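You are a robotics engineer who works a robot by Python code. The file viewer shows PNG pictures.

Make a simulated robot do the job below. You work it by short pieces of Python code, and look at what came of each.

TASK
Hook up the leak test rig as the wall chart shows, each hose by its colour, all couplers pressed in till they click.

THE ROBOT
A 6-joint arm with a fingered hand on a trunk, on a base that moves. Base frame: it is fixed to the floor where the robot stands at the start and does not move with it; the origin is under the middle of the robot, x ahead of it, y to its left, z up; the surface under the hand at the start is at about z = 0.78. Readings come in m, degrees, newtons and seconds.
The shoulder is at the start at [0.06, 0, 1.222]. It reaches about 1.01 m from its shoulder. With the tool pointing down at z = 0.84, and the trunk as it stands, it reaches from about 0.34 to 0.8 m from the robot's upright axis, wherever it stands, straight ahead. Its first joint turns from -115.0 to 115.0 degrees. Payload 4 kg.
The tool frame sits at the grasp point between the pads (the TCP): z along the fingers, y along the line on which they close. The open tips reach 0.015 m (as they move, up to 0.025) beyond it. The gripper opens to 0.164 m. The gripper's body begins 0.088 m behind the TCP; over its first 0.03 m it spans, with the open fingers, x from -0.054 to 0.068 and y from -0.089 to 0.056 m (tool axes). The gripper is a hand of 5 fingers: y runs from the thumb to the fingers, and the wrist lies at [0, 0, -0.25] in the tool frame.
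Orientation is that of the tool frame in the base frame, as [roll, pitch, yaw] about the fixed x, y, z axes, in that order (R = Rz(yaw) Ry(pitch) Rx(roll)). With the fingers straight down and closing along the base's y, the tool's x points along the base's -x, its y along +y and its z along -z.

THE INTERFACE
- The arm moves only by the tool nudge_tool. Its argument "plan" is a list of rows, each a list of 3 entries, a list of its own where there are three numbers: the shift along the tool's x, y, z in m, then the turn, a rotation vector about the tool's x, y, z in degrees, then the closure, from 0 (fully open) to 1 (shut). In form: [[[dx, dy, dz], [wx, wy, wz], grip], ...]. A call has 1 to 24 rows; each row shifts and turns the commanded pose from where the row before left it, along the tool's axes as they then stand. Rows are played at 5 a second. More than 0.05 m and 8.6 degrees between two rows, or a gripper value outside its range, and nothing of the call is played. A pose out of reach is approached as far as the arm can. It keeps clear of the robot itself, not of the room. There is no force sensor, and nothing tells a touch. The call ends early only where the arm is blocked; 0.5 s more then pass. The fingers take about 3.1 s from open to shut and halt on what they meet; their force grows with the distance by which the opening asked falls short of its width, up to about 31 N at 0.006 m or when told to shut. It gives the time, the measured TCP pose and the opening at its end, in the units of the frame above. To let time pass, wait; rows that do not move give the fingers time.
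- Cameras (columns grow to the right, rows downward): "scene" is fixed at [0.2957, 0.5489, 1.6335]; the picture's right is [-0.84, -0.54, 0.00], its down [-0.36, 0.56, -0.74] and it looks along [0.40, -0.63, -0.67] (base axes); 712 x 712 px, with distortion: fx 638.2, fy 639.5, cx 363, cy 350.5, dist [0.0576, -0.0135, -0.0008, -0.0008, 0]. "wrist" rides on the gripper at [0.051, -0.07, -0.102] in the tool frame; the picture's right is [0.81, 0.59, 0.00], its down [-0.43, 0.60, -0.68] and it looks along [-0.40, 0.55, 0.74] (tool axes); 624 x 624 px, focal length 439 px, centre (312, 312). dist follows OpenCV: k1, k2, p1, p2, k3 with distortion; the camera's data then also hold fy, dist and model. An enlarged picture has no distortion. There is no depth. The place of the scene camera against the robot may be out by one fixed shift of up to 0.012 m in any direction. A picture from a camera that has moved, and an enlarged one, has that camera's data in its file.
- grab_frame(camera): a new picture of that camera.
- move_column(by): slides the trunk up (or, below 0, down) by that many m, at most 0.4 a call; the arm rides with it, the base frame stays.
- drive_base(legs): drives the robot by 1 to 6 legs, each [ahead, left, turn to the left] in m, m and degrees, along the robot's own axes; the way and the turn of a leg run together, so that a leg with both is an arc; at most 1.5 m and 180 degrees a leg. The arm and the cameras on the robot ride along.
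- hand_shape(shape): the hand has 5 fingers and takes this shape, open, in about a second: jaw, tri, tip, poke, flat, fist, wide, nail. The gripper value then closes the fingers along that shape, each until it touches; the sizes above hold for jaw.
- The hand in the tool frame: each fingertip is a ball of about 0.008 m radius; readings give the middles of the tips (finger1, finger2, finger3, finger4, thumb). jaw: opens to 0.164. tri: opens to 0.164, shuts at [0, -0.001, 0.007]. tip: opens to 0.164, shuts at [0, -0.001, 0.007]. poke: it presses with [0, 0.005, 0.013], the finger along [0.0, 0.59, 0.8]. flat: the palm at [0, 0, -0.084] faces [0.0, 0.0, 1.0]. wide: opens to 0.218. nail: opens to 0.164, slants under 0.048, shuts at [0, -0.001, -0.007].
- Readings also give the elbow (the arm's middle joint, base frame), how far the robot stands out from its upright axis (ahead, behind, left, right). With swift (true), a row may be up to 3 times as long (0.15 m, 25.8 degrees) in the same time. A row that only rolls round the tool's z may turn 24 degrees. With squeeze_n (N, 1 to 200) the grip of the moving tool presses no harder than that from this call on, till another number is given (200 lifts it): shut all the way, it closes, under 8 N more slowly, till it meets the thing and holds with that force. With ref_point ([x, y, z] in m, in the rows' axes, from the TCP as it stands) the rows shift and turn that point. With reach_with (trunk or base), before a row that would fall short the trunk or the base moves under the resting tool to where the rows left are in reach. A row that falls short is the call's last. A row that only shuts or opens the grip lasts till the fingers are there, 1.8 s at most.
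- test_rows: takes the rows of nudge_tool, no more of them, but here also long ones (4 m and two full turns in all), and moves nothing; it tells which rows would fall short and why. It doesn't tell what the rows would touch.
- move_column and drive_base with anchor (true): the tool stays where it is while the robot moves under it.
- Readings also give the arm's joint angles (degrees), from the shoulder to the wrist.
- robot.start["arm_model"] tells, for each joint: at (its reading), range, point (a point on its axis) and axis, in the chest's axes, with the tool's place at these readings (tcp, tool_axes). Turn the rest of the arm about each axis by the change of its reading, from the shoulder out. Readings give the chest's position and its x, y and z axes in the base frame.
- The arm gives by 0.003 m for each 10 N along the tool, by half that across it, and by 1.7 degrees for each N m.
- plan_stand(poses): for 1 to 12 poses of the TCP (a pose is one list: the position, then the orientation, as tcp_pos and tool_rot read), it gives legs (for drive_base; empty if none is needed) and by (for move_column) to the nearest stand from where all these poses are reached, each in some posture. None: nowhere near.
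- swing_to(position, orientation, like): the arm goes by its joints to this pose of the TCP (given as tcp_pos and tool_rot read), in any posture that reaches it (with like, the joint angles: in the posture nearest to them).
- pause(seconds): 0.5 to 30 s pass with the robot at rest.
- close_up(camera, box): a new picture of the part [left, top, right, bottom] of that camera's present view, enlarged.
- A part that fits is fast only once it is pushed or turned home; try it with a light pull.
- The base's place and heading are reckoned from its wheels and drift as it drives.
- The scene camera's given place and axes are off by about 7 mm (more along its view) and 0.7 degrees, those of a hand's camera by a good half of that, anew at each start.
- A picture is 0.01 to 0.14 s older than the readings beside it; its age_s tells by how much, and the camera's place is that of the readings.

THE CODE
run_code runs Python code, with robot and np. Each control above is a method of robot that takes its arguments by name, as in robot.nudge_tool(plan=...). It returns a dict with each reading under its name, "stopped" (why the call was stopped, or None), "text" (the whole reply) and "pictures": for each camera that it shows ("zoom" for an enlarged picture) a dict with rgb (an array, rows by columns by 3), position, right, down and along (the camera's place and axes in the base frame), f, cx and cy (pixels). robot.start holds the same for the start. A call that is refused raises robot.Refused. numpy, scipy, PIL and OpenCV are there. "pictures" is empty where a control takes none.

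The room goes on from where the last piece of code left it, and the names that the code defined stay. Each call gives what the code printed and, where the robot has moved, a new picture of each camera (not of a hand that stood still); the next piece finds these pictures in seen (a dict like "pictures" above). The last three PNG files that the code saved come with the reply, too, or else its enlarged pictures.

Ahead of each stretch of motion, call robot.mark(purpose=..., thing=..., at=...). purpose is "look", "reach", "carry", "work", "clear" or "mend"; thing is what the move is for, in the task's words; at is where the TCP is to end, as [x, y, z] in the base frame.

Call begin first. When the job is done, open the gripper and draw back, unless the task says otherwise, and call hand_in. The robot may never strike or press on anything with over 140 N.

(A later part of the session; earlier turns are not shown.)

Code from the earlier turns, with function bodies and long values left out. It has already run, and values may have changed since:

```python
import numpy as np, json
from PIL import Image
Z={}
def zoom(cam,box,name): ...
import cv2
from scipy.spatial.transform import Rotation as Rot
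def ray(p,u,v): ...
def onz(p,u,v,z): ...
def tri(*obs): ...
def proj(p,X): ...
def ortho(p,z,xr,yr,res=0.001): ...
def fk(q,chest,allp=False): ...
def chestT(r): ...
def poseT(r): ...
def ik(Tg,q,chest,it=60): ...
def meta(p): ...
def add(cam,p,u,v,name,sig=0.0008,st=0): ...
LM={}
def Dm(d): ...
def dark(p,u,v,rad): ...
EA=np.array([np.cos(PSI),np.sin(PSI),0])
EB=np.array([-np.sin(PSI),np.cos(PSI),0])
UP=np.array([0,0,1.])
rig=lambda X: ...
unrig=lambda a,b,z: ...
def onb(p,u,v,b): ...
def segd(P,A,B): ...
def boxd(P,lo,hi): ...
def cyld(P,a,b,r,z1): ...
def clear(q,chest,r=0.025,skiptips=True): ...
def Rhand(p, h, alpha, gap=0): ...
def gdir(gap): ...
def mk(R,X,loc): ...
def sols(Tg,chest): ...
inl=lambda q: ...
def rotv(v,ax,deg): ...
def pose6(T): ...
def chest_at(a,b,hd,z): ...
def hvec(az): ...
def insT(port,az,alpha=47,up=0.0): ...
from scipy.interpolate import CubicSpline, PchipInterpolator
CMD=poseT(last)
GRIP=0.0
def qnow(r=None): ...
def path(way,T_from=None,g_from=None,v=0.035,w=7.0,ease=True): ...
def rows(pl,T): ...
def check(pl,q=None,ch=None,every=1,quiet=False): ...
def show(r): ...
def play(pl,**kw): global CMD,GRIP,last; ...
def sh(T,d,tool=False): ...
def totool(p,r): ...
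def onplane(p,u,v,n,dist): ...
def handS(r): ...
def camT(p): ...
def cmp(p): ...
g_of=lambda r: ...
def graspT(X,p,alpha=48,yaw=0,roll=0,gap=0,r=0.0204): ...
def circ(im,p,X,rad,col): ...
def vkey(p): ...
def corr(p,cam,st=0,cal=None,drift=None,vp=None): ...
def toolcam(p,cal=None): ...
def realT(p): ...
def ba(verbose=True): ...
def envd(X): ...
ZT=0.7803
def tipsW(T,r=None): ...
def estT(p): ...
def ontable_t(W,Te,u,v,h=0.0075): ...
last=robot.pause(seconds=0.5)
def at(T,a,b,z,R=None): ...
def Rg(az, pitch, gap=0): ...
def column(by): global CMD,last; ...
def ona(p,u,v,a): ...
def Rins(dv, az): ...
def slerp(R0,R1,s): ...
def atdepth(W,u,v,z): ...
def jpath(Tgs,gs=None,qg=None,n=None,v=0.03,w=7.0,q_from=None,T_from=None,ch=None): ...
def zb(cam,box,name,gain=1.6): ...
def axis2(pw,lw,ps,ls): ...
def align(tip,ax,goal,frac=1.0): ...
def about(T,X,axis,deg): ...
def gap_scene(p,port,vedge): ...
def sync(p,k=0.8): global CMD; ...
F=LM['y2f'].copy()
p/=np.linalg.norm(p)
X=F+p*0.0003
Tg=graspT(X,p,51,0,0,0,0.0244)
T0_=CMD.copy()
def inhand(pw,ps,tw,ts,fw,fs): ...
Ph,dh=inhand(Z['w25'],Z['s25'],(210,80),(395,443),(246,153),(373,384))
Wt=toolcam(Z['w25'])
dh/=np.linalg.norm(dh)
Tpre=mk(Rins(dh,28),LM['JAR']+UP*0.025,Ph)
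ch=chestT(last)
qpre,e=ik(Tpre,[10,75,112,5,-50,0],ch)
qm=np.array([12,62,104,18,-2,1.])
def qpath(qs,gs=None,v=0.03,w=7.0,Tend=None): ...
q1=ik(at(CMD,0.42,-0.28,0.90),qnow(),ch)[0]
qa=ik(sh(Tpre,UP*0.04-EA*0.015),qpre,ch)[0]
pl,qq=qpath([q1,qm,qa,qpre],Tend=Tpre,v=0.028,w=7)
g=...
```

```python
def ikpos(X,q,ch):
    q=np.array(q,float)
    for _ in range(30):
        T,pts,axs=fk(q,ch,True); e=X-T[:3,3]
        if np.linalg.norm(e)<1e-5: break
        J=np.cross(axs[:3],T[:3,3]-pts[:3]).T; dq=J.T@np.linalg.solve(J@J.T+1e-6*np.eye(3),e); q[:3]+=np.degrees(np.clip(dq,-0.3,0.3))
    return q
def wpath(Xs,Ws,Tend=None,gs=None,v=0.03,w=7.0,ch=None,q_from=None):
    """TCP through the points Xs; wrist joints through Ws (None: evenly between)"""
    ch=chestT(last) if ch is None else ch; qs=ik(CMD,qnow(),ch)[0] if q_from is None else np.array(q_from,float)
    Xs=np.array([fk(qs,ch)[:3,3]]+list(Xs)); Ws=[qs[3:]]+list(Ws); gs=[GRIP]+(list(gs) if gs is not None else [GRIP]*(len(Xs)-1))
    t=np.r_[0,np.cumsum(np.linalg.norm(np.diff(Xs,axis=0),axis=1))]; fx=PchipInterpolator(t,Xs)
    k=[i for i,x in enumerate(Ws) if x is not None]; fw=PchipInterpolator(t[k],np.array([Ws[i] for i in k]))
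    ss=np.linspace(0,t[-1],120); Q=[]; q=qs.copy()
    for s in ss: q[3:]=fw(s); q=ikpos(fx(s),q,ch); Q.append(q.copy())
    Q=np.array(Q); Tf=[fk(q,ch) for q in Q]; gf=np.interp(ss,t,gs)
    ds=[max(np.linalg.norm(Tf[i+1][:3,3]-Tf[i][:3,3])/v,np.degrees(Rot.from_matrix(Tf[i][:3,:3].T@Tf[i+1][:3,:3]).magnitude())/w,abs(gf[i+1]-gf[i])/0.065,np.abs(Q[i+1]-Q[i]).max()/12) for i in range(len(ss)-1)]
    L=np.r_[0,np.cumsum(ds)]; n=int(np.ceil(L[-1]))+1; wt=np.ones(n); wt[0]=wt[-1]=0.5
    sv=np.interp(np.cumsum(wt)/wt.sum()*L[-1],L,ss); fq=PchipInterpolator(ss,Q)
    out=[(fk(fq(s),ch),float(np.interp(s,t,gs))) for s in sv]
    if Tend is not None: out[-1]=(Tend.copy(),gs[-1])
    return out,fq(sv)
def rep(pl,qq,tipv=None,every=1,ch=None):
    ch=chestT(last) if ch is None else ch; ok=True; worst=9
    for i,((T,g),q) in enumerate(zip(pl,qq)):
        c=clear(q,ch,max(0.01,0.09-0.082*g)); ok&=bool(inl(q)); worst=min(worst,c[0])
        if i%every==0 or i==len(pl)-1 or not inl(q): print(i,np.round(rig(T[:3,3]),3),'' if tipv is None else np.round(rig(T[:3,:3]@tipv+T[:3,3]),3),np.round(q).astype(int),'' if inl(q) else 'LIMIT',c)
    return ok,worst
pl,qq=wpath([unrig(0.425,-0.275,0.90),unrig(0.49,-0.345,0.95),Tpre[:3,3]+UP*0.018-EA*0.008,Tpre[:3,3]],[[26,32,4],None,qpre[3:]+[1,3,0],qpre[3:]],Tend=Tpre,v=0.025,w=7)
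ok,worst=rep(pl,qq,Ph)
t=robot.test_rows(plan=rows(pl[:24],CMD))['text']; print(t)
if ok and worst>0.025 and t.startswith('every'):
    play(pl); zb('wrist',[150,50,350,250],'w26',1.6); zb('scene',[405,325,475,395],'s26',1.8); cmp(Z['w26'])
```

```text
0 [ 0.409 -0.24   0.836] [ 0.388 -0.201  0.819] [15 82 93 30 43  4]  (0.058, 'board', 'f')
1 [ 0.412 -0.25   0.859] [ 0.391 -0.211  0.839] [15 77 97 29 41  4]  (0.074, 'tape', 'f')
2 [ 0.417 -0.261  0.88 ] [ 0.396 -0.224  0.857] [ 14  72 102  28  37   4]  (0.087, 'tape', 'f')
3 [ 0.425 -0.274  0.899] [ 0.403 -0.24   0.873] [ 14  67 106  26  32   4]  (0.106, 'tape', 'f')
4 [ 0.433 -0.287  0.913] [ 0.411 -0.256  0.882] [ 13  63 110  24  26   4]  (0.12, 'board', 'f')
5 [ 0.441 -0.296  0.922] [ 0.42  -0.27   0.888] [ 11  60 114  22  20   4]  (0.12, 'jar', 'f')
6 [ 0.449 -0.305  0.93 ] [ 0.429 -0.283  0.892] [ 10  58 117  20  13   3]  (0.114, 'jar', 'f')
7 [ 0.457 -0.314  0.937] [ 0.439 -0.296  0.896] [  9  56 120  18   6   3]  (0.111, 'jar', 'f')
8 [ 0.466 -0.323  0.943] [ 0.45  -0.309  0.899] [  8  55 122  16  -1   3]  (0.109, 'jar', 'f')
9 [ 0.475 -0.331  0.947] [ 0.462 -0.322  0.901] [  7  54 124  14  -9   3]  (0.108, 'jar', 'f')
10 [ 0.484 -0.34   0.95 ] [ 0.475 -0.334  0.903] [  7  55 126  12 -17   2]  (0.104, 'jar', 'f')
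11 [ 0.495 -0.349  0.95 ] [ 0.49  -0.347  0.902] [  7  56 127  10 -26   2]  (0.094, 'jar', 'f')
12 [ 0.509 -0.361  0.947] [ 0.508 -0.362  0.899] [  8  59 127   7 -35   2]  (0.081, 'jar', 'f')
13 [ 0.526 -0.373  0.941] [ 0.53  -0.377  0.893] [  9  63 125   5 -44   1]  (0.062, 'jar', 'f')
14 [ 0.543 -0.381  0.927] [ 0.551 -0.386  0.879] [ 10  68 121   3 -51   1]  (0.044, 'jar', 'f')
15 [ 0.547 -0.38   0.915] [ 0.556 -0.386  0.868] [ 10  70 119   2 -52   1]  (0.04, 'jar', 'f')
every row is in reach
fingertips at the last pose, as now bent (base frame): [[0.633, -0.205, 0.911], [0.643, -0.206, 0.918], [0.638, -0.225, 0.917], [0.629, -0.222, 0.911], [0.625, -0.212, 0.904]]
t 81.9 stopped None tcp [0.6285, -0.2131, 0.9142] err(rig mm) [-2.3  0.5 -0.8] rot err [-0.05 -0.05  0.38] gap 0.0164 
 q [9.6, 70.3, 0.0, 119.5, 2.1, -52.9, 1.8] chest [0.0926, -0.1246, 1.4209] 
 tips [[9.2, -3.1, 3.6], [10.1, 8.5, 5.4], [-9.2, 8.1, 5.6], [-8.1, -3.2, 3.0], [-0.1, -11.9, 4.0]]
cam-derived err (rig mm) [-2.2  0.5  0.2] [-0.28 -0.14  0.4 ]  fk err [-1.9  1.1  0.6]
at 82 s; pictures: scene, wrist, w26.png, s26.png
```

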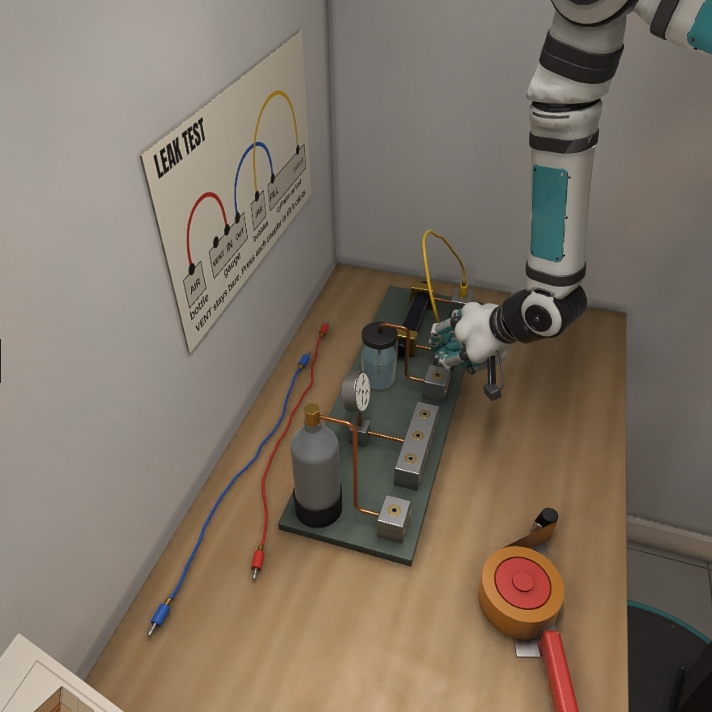

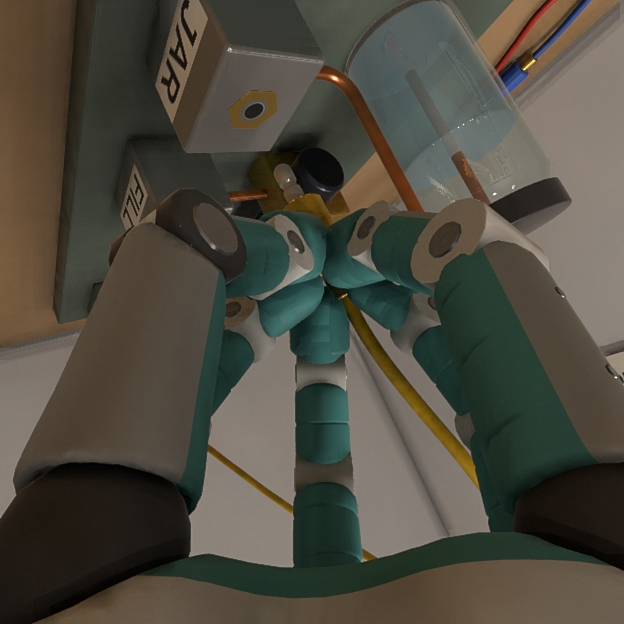

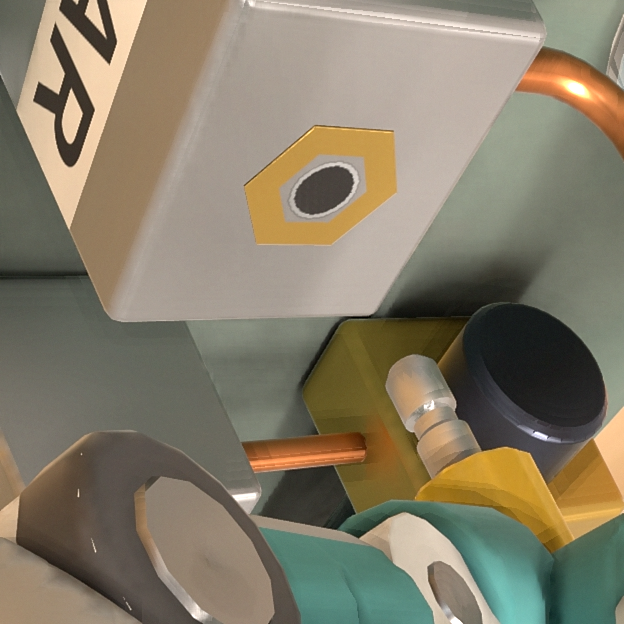

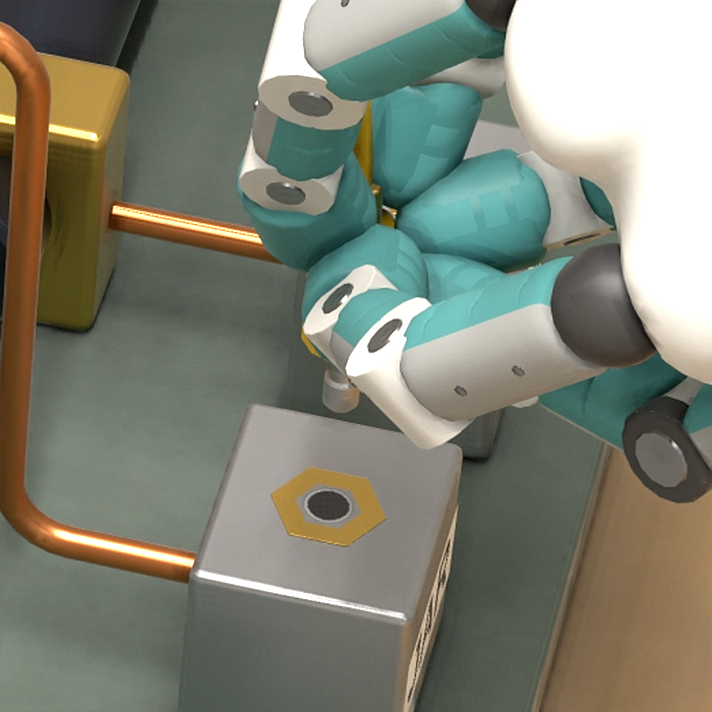

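```python
def measure(pw,ps,hw,hs,tw,ts,fw,port):
    wc=corr(pw,'wrist'); sc=corr(ps,'scene')
    hole,e=tri((wc,*hw),(sc,*hs)); tip,e2=tri((wc,*tw),(sc,*ts))
    print('hole',rig(hole),e,'LM',rig(LM[port]),'tip',rig(tip),e2,'diff mm',rig(tip-hole)*1000)
    Ti=np.linalg.inv(realT(pw)); tt=Ti[:3,:3]@tip+Ti[:3,3]; print('tip in tool',tt)
    return hole,tip,tt
hole,tip,tt=measure(Z['w26'],Z['s26'],(324,189),(329,505.5),(408,366),(339,403),None,'JAR')
wc=corr(Z['w26'],'wrist'); sc=corr(Z['s26'],'scene')
fe,e=tri((corr(seen['wrist'],'wrist'),344,296),(sc,366,197)); print('ferrule',rig(fe),e,np.linalg.norm(fe-tip),rig((tip-fe)/np.linalg.norm(tip-fe)))
# axis from the wrist view: the line of the pin, and 52 mm to the ferrule's end
o,d=ray(corr(seen['wrist'],'wrist'),344,296); b=(o-tip)@d; c=(o-tip)@(o-tip)-0.0515**2; s=-b-np.sqrt(b*b-c); fe2=o+s*d; ax=(tip-fe2)/np.linalg.norm(tip-fe2); print(rig(ax))
Ti=np.linalg.inv(realT(Z['w26'])); print(Ti[:3,:3]@fe2+Ti[:3,3],np.degrees(np.arccos((Ti[:3,:3]@ax)[2])))
```

```text
hole [ 0.5556 -0.3876  0.8412] [0.0001, 0.0001] LM [ 0.5557 -0.3859  0.843 ] tip [ 0.5559 -0.3879  0.8659] [0.0002, 0.0002] diff mm [ 0.2484 -0.2986 24.6796]
tip in tool [-0.0026 -0.0235  0.0455]
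ferrule [ 0.554  -0.3839  0.9186] [0.0012, 0.0012] 0.052814996965118155 [ 0.035  -0.0749 -0.9966]
code67:11: RuntimeWarning: invalid value encountered in sqrt
  o,d=ray(corr(seen['wrist'],'wrist'),344,296); b=(o-tip)@d; c=(o-tip)@(o-tip)-0.0515**2; s=-b-np.sqrt(b*b-c); fe2=o+s*d; ax=(tip-fe2)/np.linalg.norm(tip-fe2); print(rig(ax))
[nan nan nan]
[nan nan nan] nan
at 82 s; pictures: none, as the robot has not moved
```

```python
hv=hvec(28); T1=sh(CMD,-(tip-hole)*[1,1,0])
robot.mark(purpose='work',thing='yellow hose coupler into JAR',at=[float(x) for x in T1[:3,3]-UP*0.047])
play([(sh(T1,-UP*d),GRIP) for d in (0.005,0.013,0.020,0.025,0.029,0.033,0.037)])
zb('wrist',[240,130,360,250],'w26',1.6); zb('scene',[405,335,475,405],'s26',1.8); cmp(Z['w26'])
```

```text
t 83.8 stopped None tcp [0.6312, -0.213, 0.8804] err(rig mm) [ 0.6 -0.5  2.4] rot err [-0.55 -0.05  0.38] gap 0.0161 
 q [9.7, 76.2, 0.0, 114.3, 2.0, -53.9, 1.8] chest [0.0933, -0.1251, 1.4216] 
 tips [[9.2, -2.0, 3.0], [10.1, 8.5, 5.4], [-9.2, 8.1, 5.6], [-9.3, -2.5, 3.4], [-0.1, -11.9, 4.0]]
cam-derived err (rig mm) [0.6 0.4 1.9] [-0.5  -0.22  0.41]  fk err [ 1.2 -1.6  3.9]
at 84 s; pictures: scene, wrist, w26.png, s26.png
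```

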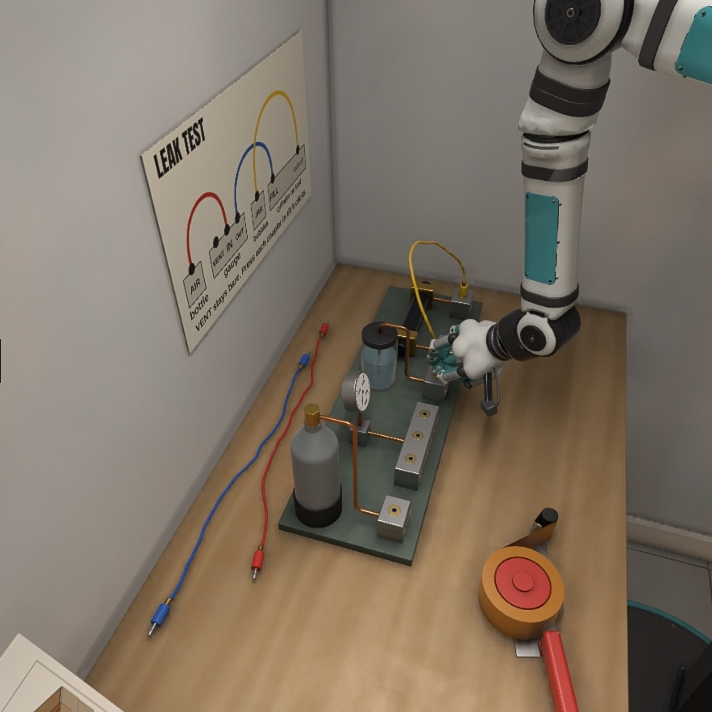

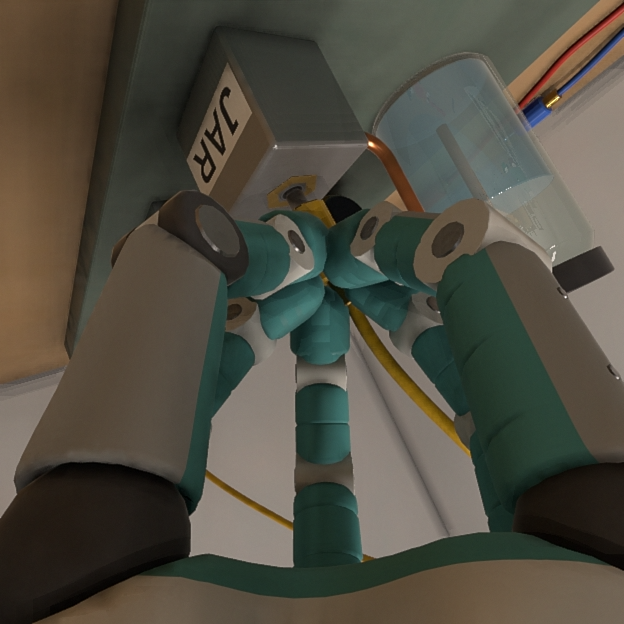

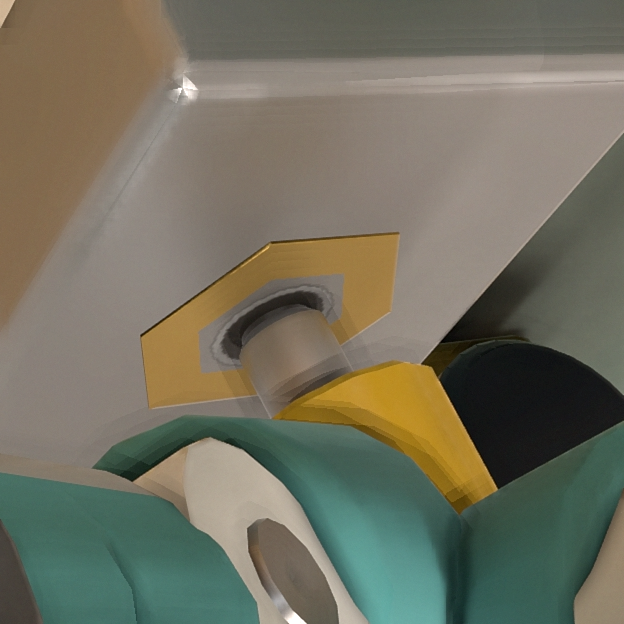

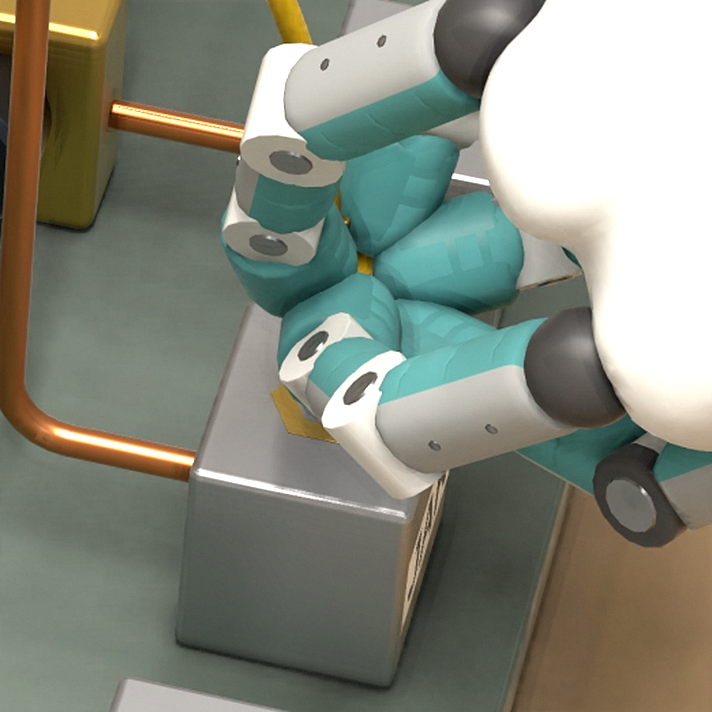

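```python
T1=CMD.copy()
play([(sh(T1,-UP*d+hv*d*0.08),GRIP) for d in (0.003,0.006,0.009,0.012,0.015)])
zb('wrist',[260,150,360,250],'w26',1.6); zb('scene',[405,335,475,405],'s26',1.8); cmp(Z['w26'])
```

```text
t 85.3 stopped None tcp [0.6303, -0.2123, 0.8641] err(rig mm) [ 1.  -0.1  1.1] rot err [-0.45 -0.19  0.39] gap 0.0135 
 q [9.6, 78.8, 0.0, 112.3, 2.1, -54.5, 1.8] chest [0.0923, -0.1251, 1.4206] 
 tips [[13.3, -5.7, 7.1], [12.5, 14.1, 8.6], [-14.0, 12.8, 9.6], [-14.2, -2.9, 7.4], [0.5, -14.2, 6.6]]
cam-derived err (rig mm) [-0.1  0.6  0.2] [-0.53 -0.08  0.36]  fk err [-1.  -0.3  2. ]
at 85 s; pictures: scene, wrist, w26.png, s26.png
```

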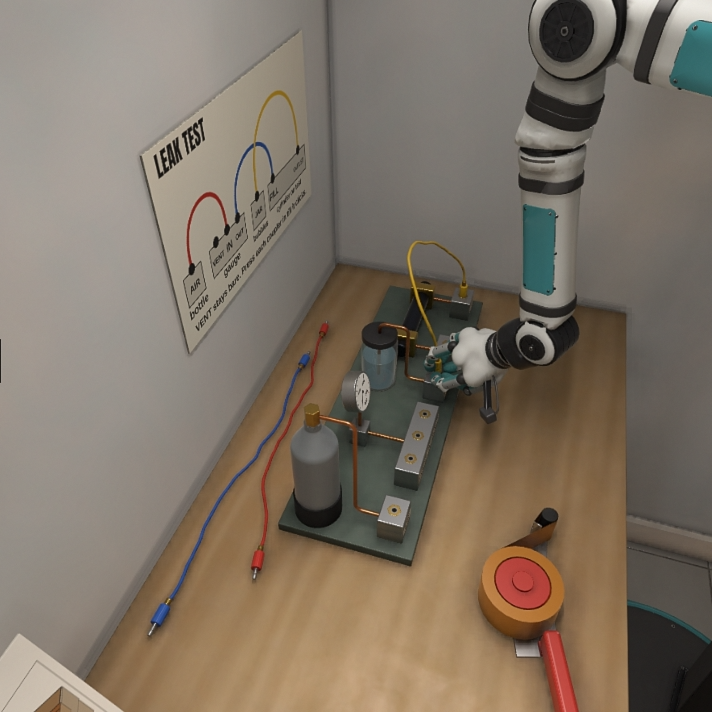

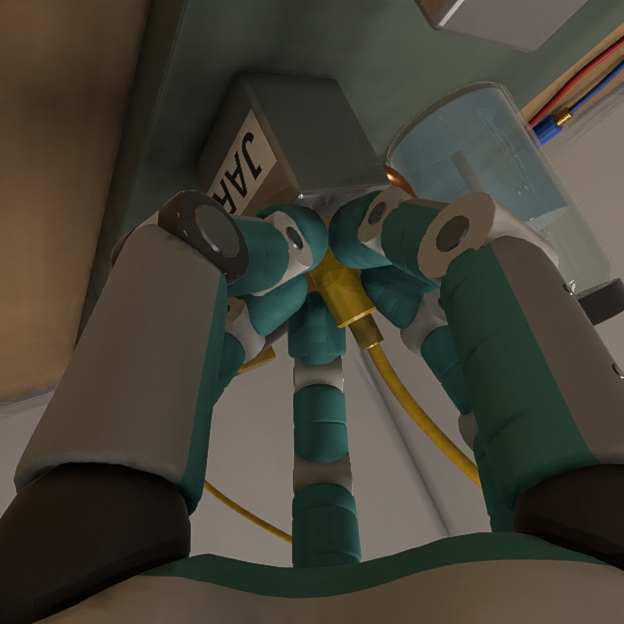

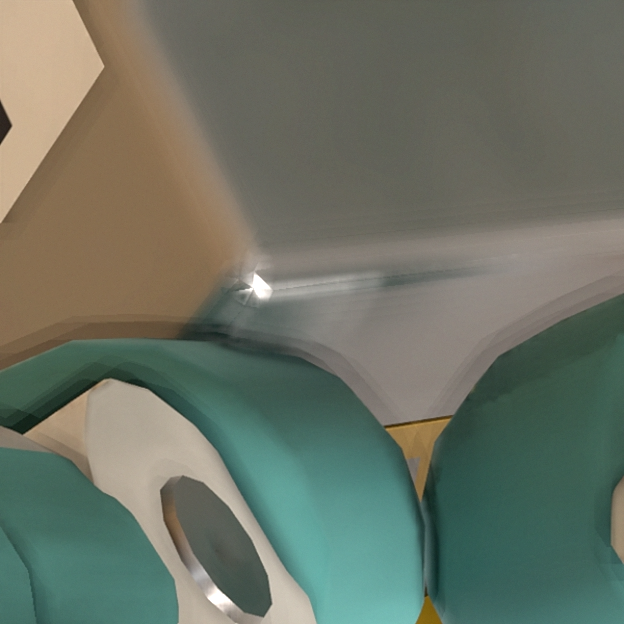

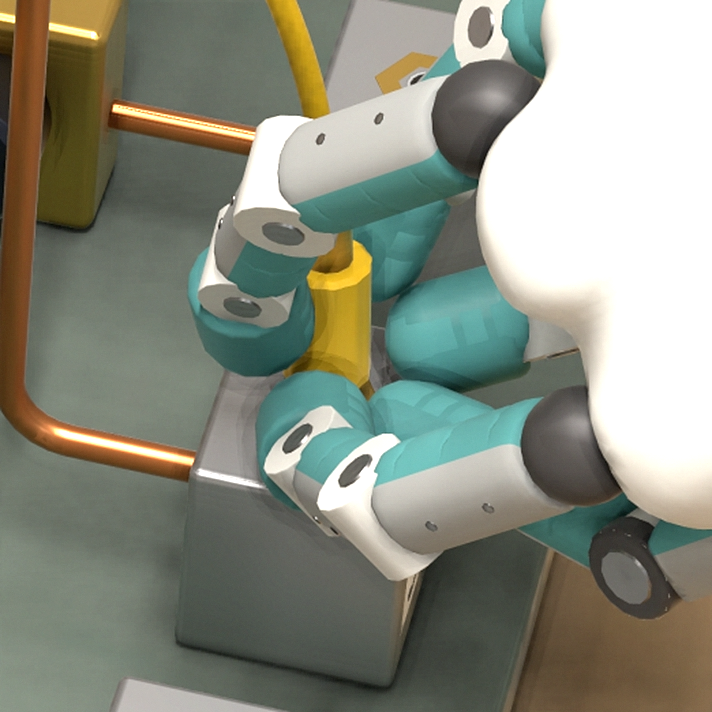

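```python
pw=zb('wrist',[290,250,420,380],'w27',1.8); wc=corr(pw,'wrist'); im=np.array(Image.open('w27.png'))
def ring(im,W,C,rad,col):
    pts=np.array([proj(W,C+rad*np.array([np.cos(a),np.sin(a),0])) for a in np.linspace(0,6.283,40)]); cv2.polylines(im,[np.round(pts*8).astype(np.int32)],True,col,1,cv2.LINE_AA,3)
ring(im,wc,hole+UP*0.026,0.0075,(255,0,0)); ring(im,wc,hole+UP*0.031,0.0075,(0,0,255)); ring(im,wc,hole+UP*0.041,0.004,(0,0,255))
Image.fromarray(im).save('w27.png')
sc=corr(Z['s26'],'scene'); im=np.array(Image.open('s26.png'))
ring(im,sc,hole+UP*0.026,0.0075,(255,0,0)); ring(im,sc,hole+UP*0.031,0.0075,(0,0,255)); Image.fromarray(im).save('s26b.png')
```

```text
at 85 s; pictures: w27.png, s26b.png
```

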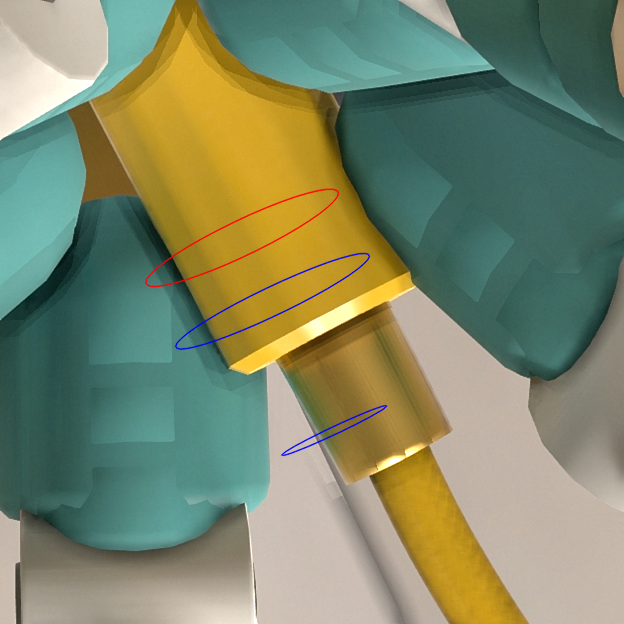

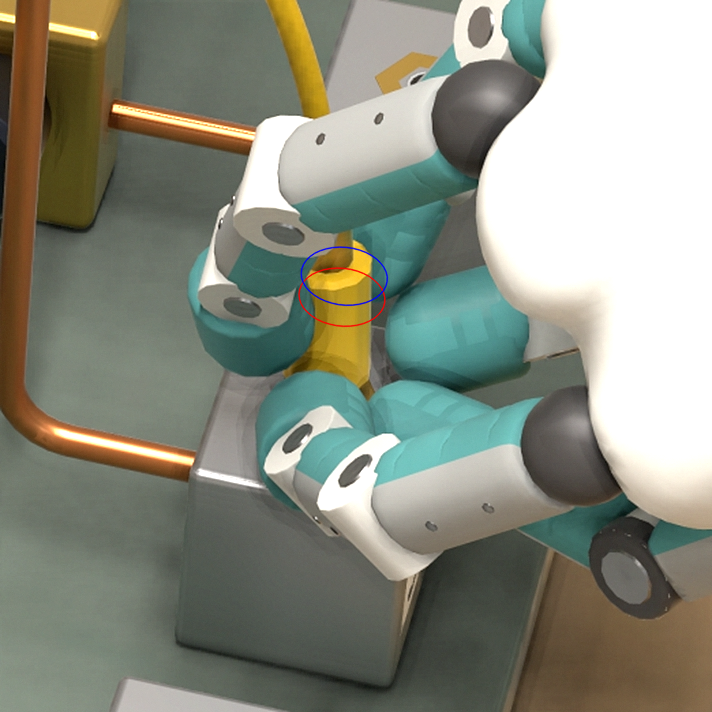

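```python
def Rvert(az,alpha=0,gap=0): return Rhand(-UP,hvec(az),alpha,gap)
C=hole+UP*0.041-hvec(28)*0.002
ch=chestT(last)
for az in (-8,0,8):
  for al in (0,6):
    Tv=mk(Rvert(az,al),C,np.array([0,0,0.0065])); ss=sols(Tv,ch); print(az,al,[np.round(q).astype(int).tolist() for q in ss],clear(ss[0],ch,0.026),clear(ik(sh(Tv,-UP*0.015),ss[0],ch)[0],ch,0.012))
```

```text
-8 0 [[11, 69, 94, 0, 17, -35], [11, 69, 94, 180, -17, 145]] (0.016, 'jar', 'f') (0.008, 'jar', 'palm')
-8 6 [[13, 68, 98, 21, 10, -57], [13, 68, 98, -159, -10, 123]] (0.018, 'jar', 'f') (0.018, 'jar', 'palm')
0 0 [[11, 69, 94, 0, 17, -27], [11, 69, 94, 180, -17, 153]] (0.017, 'jar', 'f') (0.008, 'jar', 'palm')
0 6 [[12, 67, 98, 18, 9, -46], [12, 67, 98, -162, -9, 134]] (0.019, 'jar', 'f') (0.018, 'jar', 'palm')
8 0 [[11, 69, 94, 0, 17, -19], [11, 69, 94, 180, -17, 161]] (0.009, 'jar', 'f') (0.008, 'jar', 'palm')
8 6 [[12, 67, 99, 14, 8, -33], [12, 67, 99, -166, -9, 147]] (0.012, 'jar', 'f') (0.012, 'jar', 'f')
at 85 s; pictures: none, as the robot has not moved
```

```python
def ikpt(X,L,q,ch):
    q=np.array(q,float)
    for _ in range(30):
        T,pts,axs=fk(q,ch,True); P=T[:3,:3]@L+T[:3,3]; e=X-P
        if np.linalg.norm(e)<1e-5: break
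        J=np.cross(axs[:3],P-pts[:3]).T; dq=J.T@np.linalg.solve(J@J.T+1e-6*np.eye(3),e); q[:3]+=np.degrees(np.clip(dq,-0.3,0.3))
    return q
def standup(C,Tv,qv,L0,n=11,g=0.78):
    ch=chestT(last); qs=ik(CMD,qnow(),ch)[0]; X0=CMD[:3,:3]@L0+CMD[:3,3]; L1=np.array([0,0,0.0065]); X1=Tv[:3,:3]@L1+Tv[:3,3]
    wt=np.ones(n); wt[0]=wt[-1]=0.5; S=np.cumsum(wt)/wt.sum(); out=[];Q=[];q=qs.copy()
    for s in S:
        q[3:]=qs[3:]+(qv[3:]-qs[3:])*s; X=X0+(X1-X0)*s; X[2]=X0[2]+(X1[2]-X0[2])*min(1,s*2.2)
        q=ikpt(X,L0+(L1-L0)*s,q,ch); out.append((fk(q,ch),g)); Q.append(q.copy())
    out[-1]=(Tv.copy(),g); return out,np.array(Q)
hreal=hole-(realT(Z['w26'])[:3,3]-CMD[:3,3])*0   # same frame as the commands, to about 1 mm
Tv=mk(Rvert(-3,0),C,np.array([0,0,0.0065])); qv=ik(Tv,[11,69,94,0,17,-30],ch)[0]
L0=np.array([-0.0007,0.0135,0.008])
pl,qq=standup(C,Tv,qv,L0,n=12)
pl=[(sh(CMD,UP*0.002),0.78)]+pl; qq=np.vstack([qq[0],qq])
ok,worst=rep(pl,qq); t=robot.test_rows(plan=rows(pl,CMD))['text']; print(t)
robot.mark(purpose='mend',thing='yellow hose coupler in JAR',at=[float(x) for x in Tv[:3,3]])
if ok and worst>0.008 and t.startswith('every'):
    play(pl); zb('wrist',[200,130,440,370],'w28',1.6); zb('scene',[395,310,485,400],'s28',1.8); cmp(Z['w28'])
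```

```text
0 [ 0.545 -0.379  0.865]  [ 10  77 112   2 -50   0]  (0.033, 'jar', 'f')
1 [ 0.546 -0.38   0.865]  [ 10  77 112   2 -50   0]  (0.033, 'jar', 'f')
2 [ 0.546 -0.381  0.87 ]  [ 10  75 113   2 -44  -3]  (0.032, 'jar', 'f')
3 [ 0.547 -0.382  0.875]  [ 10  72 113   2 -38  -6]  (0.03, 'jar', 'f')
4 [ 0.547 -0.383  0.88 ]  [ 10  70 112   1 -31  -9]  (0.028, 'jar', 'f')
5 [ 0.548 -0.384  0.884]  [ 10  68 111   1 -25 -11]  (0.026, 'jar', 'f')
6 [ 0.55  -0.385  0.887]  [ 11  67 110   1 -18 -14]  (0.025, 'jar', 'f')
7 [ 0.551 -0.386  0.887]  [ 11  67 107   1 -12 -17]  (0.023, 'jar', 'f')
8 [ 0.552 -0.387  0.888]  [ 11  67 105   1  -5 -20]  (0.022, 'jar', 'f')
9 [ 0.554 -0.387  0.888]  [ 11  67 102   0   1 -23]  (0.021, 'jar', 'f')
10 [ 0.555 -0.388  0.889]  [ 11  67  99   0   8 -26]  (0.021, 'jar', 'f')
11 [ 0.557 -0.388  0.889]  [ 11  68  96   0  14 -28]  (0.02, 'jar', 'f')
12 [ 0.557 -0.389  0.889]  [ 11  69  94   0  17 -30]  (0.018, 'jar', 'palm')
every row is in reach
fingertips at the last pose, as now bent (base frame): [[0.634, -0.207, 0.882], [0.652, -0.202, 0.88], [0.66, -0.227, 0.88], [0.644, -0.233, 0.882], [0.63, -0.223, 0.883]]
t 88.3 stopped None tcp [0.644, -0.2172, 0.889] err(rig mm) [0.9 0.9 0.3] rot err [-0.1   0.3   0.03] gap 0.0364 
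 q [10.9, 68.4, 0.0, 94.3, 1.2, 17.3, -31.0] chest [0.0924, -0.1251, 1.4209] 
 tips [[24.6, -7.7, 7.3], [15.8, 22.3, 7.2], [-15.0, 20.1, 7.1], [-23.4, -8.2, 5.9], [-0.3, -25.7, 5.9]]
cam-derived err (rig mm) [ 0.2  0.9 -0.3] [-0.27  0.19  0.05]  fk err [-1.2  1.1  1.2]
at 88 s; pictures: scene, wrist, w28.png, s28.png
```

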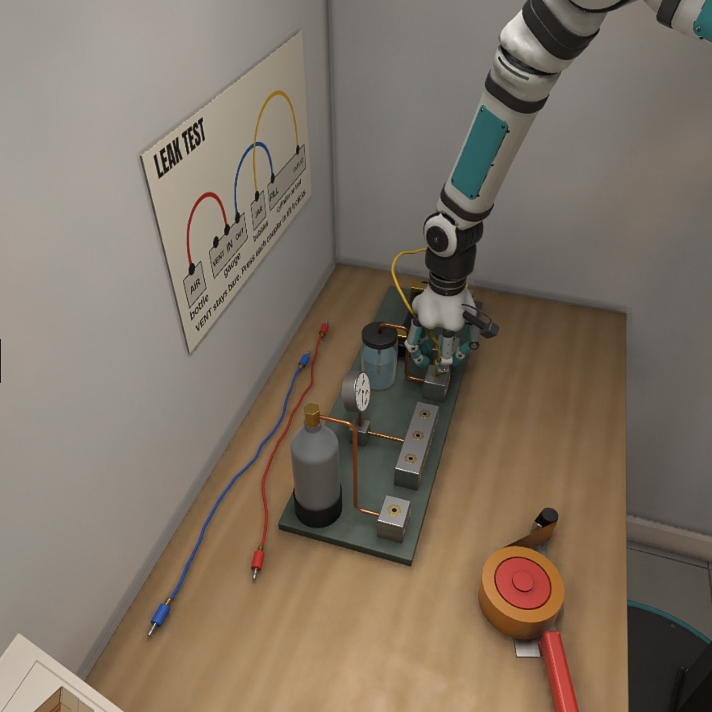

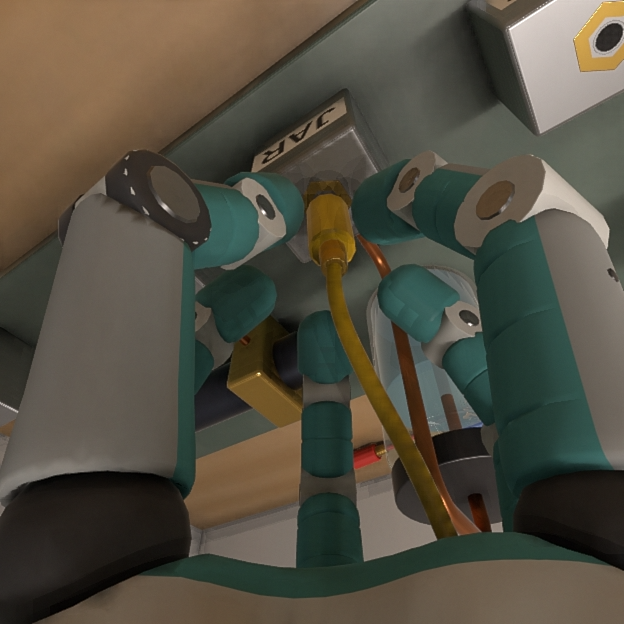

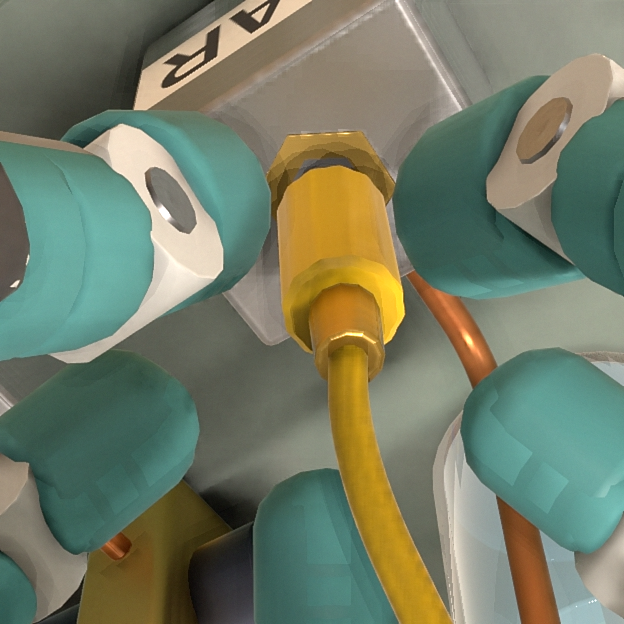

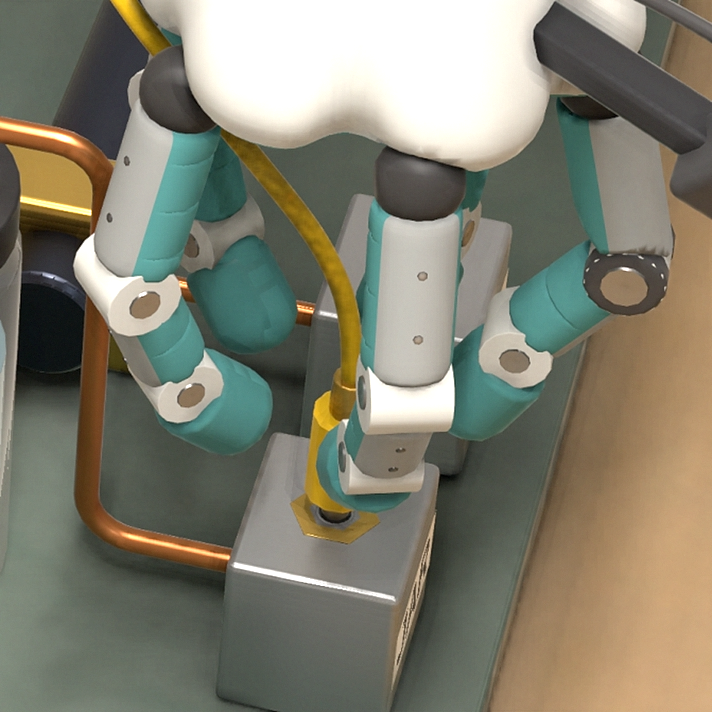

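```python
wc=corr(Z['w28'],'wrist'); sc=corr(Z['s28'],'scene'); Ti=np.linalg.inv(realT(Z['w28']))
fe,e=tri((wc,349,355),(sc,350,383)); print(rig(fe),e,'tool',Ti[:3,:3]@fe+Ti[:3,3],'rel hole',rig(fe-hole))
Wt=toolcam(Z['w28']); Sh=onplane(Wt,343,307,np.array([0,0,1.]),(Ti[:3,:3]@fe+Ti[:3,3])[2]+0.010); print('shoulder',Sh)
```

```text
[ 0.5551 -0.3834  0.885 ] [0.0002, 0.0002] tool [ 0.0043 -0.0022  0.0035] rel hole [-0.0005  0.0042  0.0438]
shoulder [ 0.0039 -0.0023  0.0135]
at 88 s; pictures: none, as the robot has not moved
```

```python
T1=sh(CMD,-EA*0.0025+EB*0.0015+UP*0.001)
robot.mark(purpose='work',thing='yellow hose coupler into JAR',at=[float(x) for x in T1[:3,3]-UP*0.012])
play([(T1,0.82),(T1,1.0)],squeeze_n=30)
zb('scene',[395,320,485,410],'s27',1.8)
play([(sh(T1,-UP*d),1.0) for d in (0.003,0.007,0.010,0.013)])
zb('wrist',[250,150,400,300],'w28',1.6); zb('scene',[395,320,485,410],'s28',1.8); cmp(Z['w28'])
```

```text
t 90.4 stopped None tcp [0.6429, -0.2176, 0.8917] err(rig mm) [ 2.2 -0.7  2. ] rot err [-0.3   0.2   0.13] gap 0.0001 
 q [11.0, 67.9, 0.0, 95.1, 1.3, 16.8, -31.0] chest [0.0922, -0.1252, 1.4209] 
 tips [[10.0, -3.4, 8.1], [4.4, 6.4, 9.8], [-3.7, 5.9, 9.0], [-7.5, -2.1, 9.2], [-0.4, -10.9, 8.5]]
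t 91.6 stopped None tcp [0.6438, -0.2182, 0.8841] err(rig mm) [ 2.9 -1.5  7.4] rot err [-0.6   0.3   0.13] gap 0.0001 
 q [11.0, 69.3, 0.0, 93.7, 2.0, 16.6, -31.7] chest [0.092, -0.1256, 1.421] 
 tips [[10.0, -3.4, 8.1], [4.9, 5.8, 8.7], [-2.9, 4.8, 10.3], [-6.7, -2.2, 7.0], [0.2, -9.6, 6.9]]
cam-derived err (rig mm) [ 2.5 -0.1  7.1] [-0.67  0.29  0.24]  fk err [ 2.3 -1.5  7.7]
at 92 s; pictures: scene, wrist, s27.png, w28.png, s28.png
```

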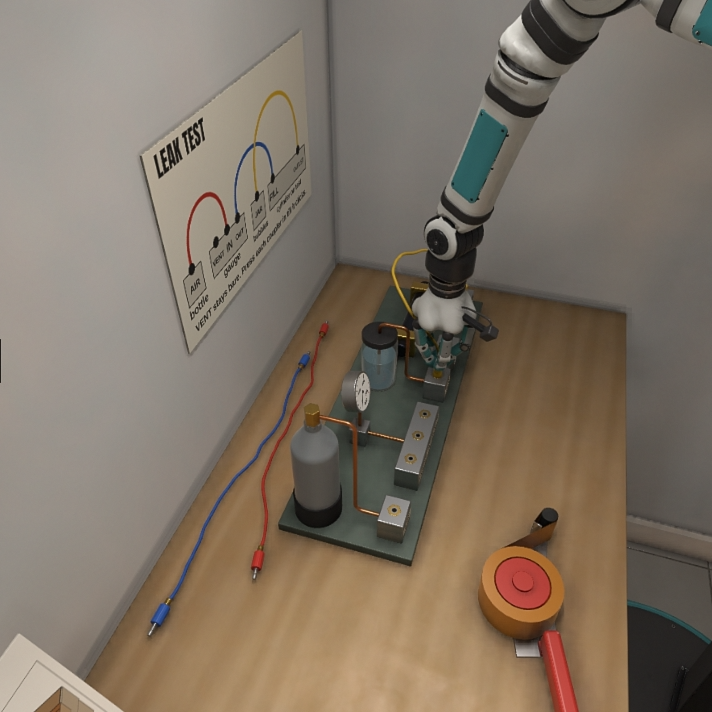

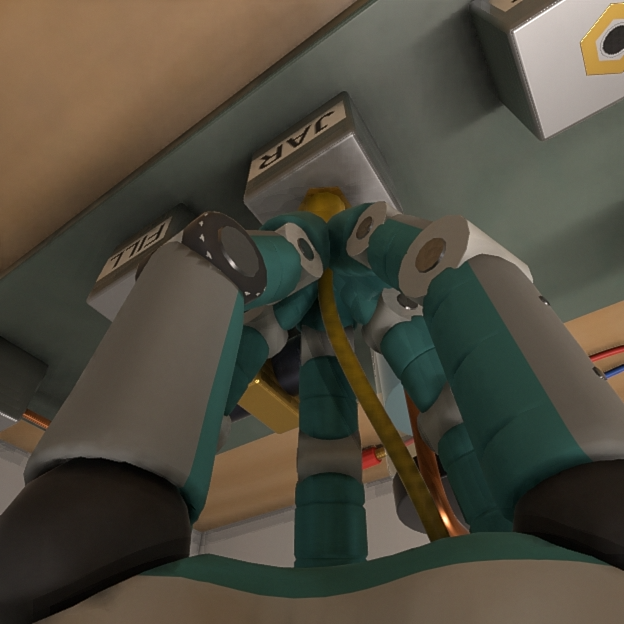

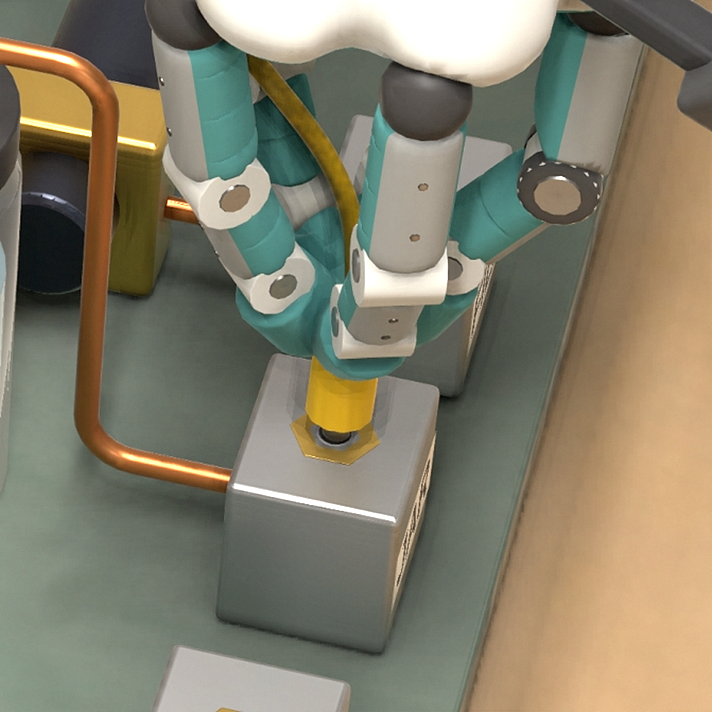

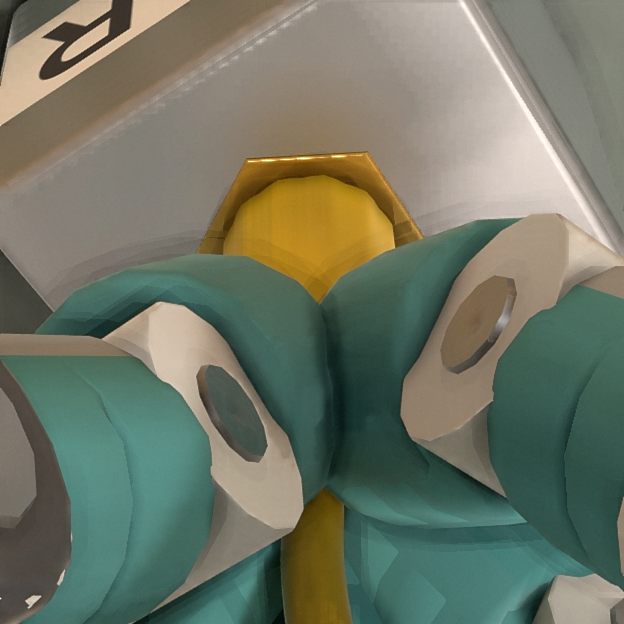

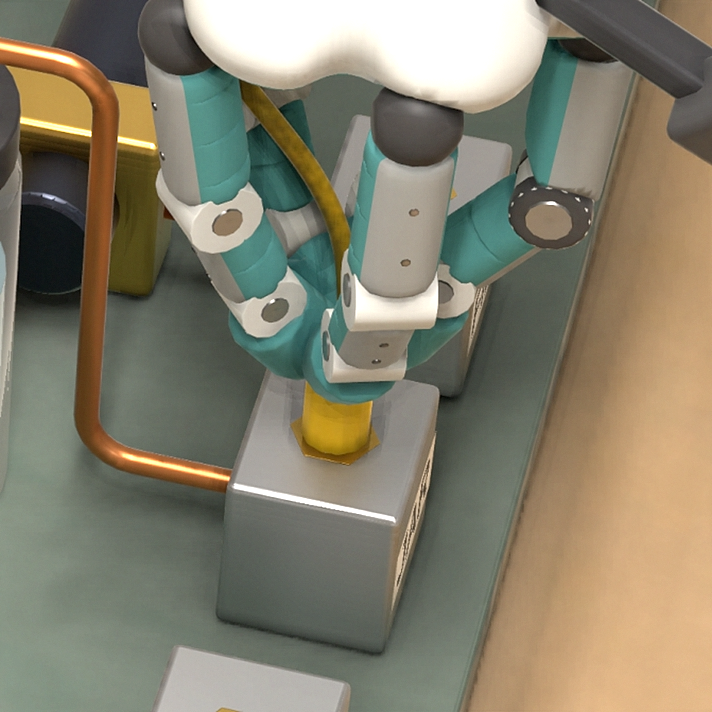

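```python
print(gap_scene(Z['s28'],'JAR',455))
T2=CMD.copy()
play([(sh(T2,-UP*0.002-EA*0.0005),1.0),(sh(T2,-UP*0.004-EA*0.001),1.0)]); zb('scene',[415,355,460,400],'s27',1.8)
Tz=sh(T1,-UP*0.006-EA*0.001)
play([(sh(Tz,-UP*0.003),1.0),(Tz,0.83),(sh(Tz,-UP*0.007),0.83),(sh(Tz,-UP*0.015),0.83)])
zb('scene',[415,355,460,400],'s28',1.8); zb('wrist',[250,150,400,300],'w28',1.6)
```

```text
(np.float64(-0.06519627172145315), array([334.4549, 431.9627]))
t 92.2 stopped None tcp [0.6439, -0.2182, 0.8839] err(rig mm) [ 4.  -1.5 11.2] rot err [-0.6   0.2   0.13] gap 0.0001 
 q [11.0, 69.5, 0.0, 93.4, 2.1, 16.7, -31.8] chest [0.0898, -0.1256, 1.4212] 
 tips [[10.0, -3.4, 8.1], [4.9, 5.8, 8.7], [-2.9, 4.8, 10.3], [-6.7, -2.2, 7.0], [0.2, -9.6, 6.9]]
t 93.5 stopped None tcp [0.6402, -0.2177, 0.8676] err(rig mm) [ 0.6  0.  -1.1] rot err [-0.1   0.1   0.23] gap 0.0305 
 q [10.8, 71.2, 0.0, 92.6, 0.8, 16.0, -30.4] chest [0.0942, -0.1255, 1.4201] 
 tips [[22.3, -6.8, 6.7], [13.5, 19.3, 6.5], [-14.3, 18.7, 4.9], [-23.0, -7.6, 6.0], [-0.1, -22.8, 7.6]]
at 94 s; pictures: scene, wrist, s27.png, s28.png, w28.png
```

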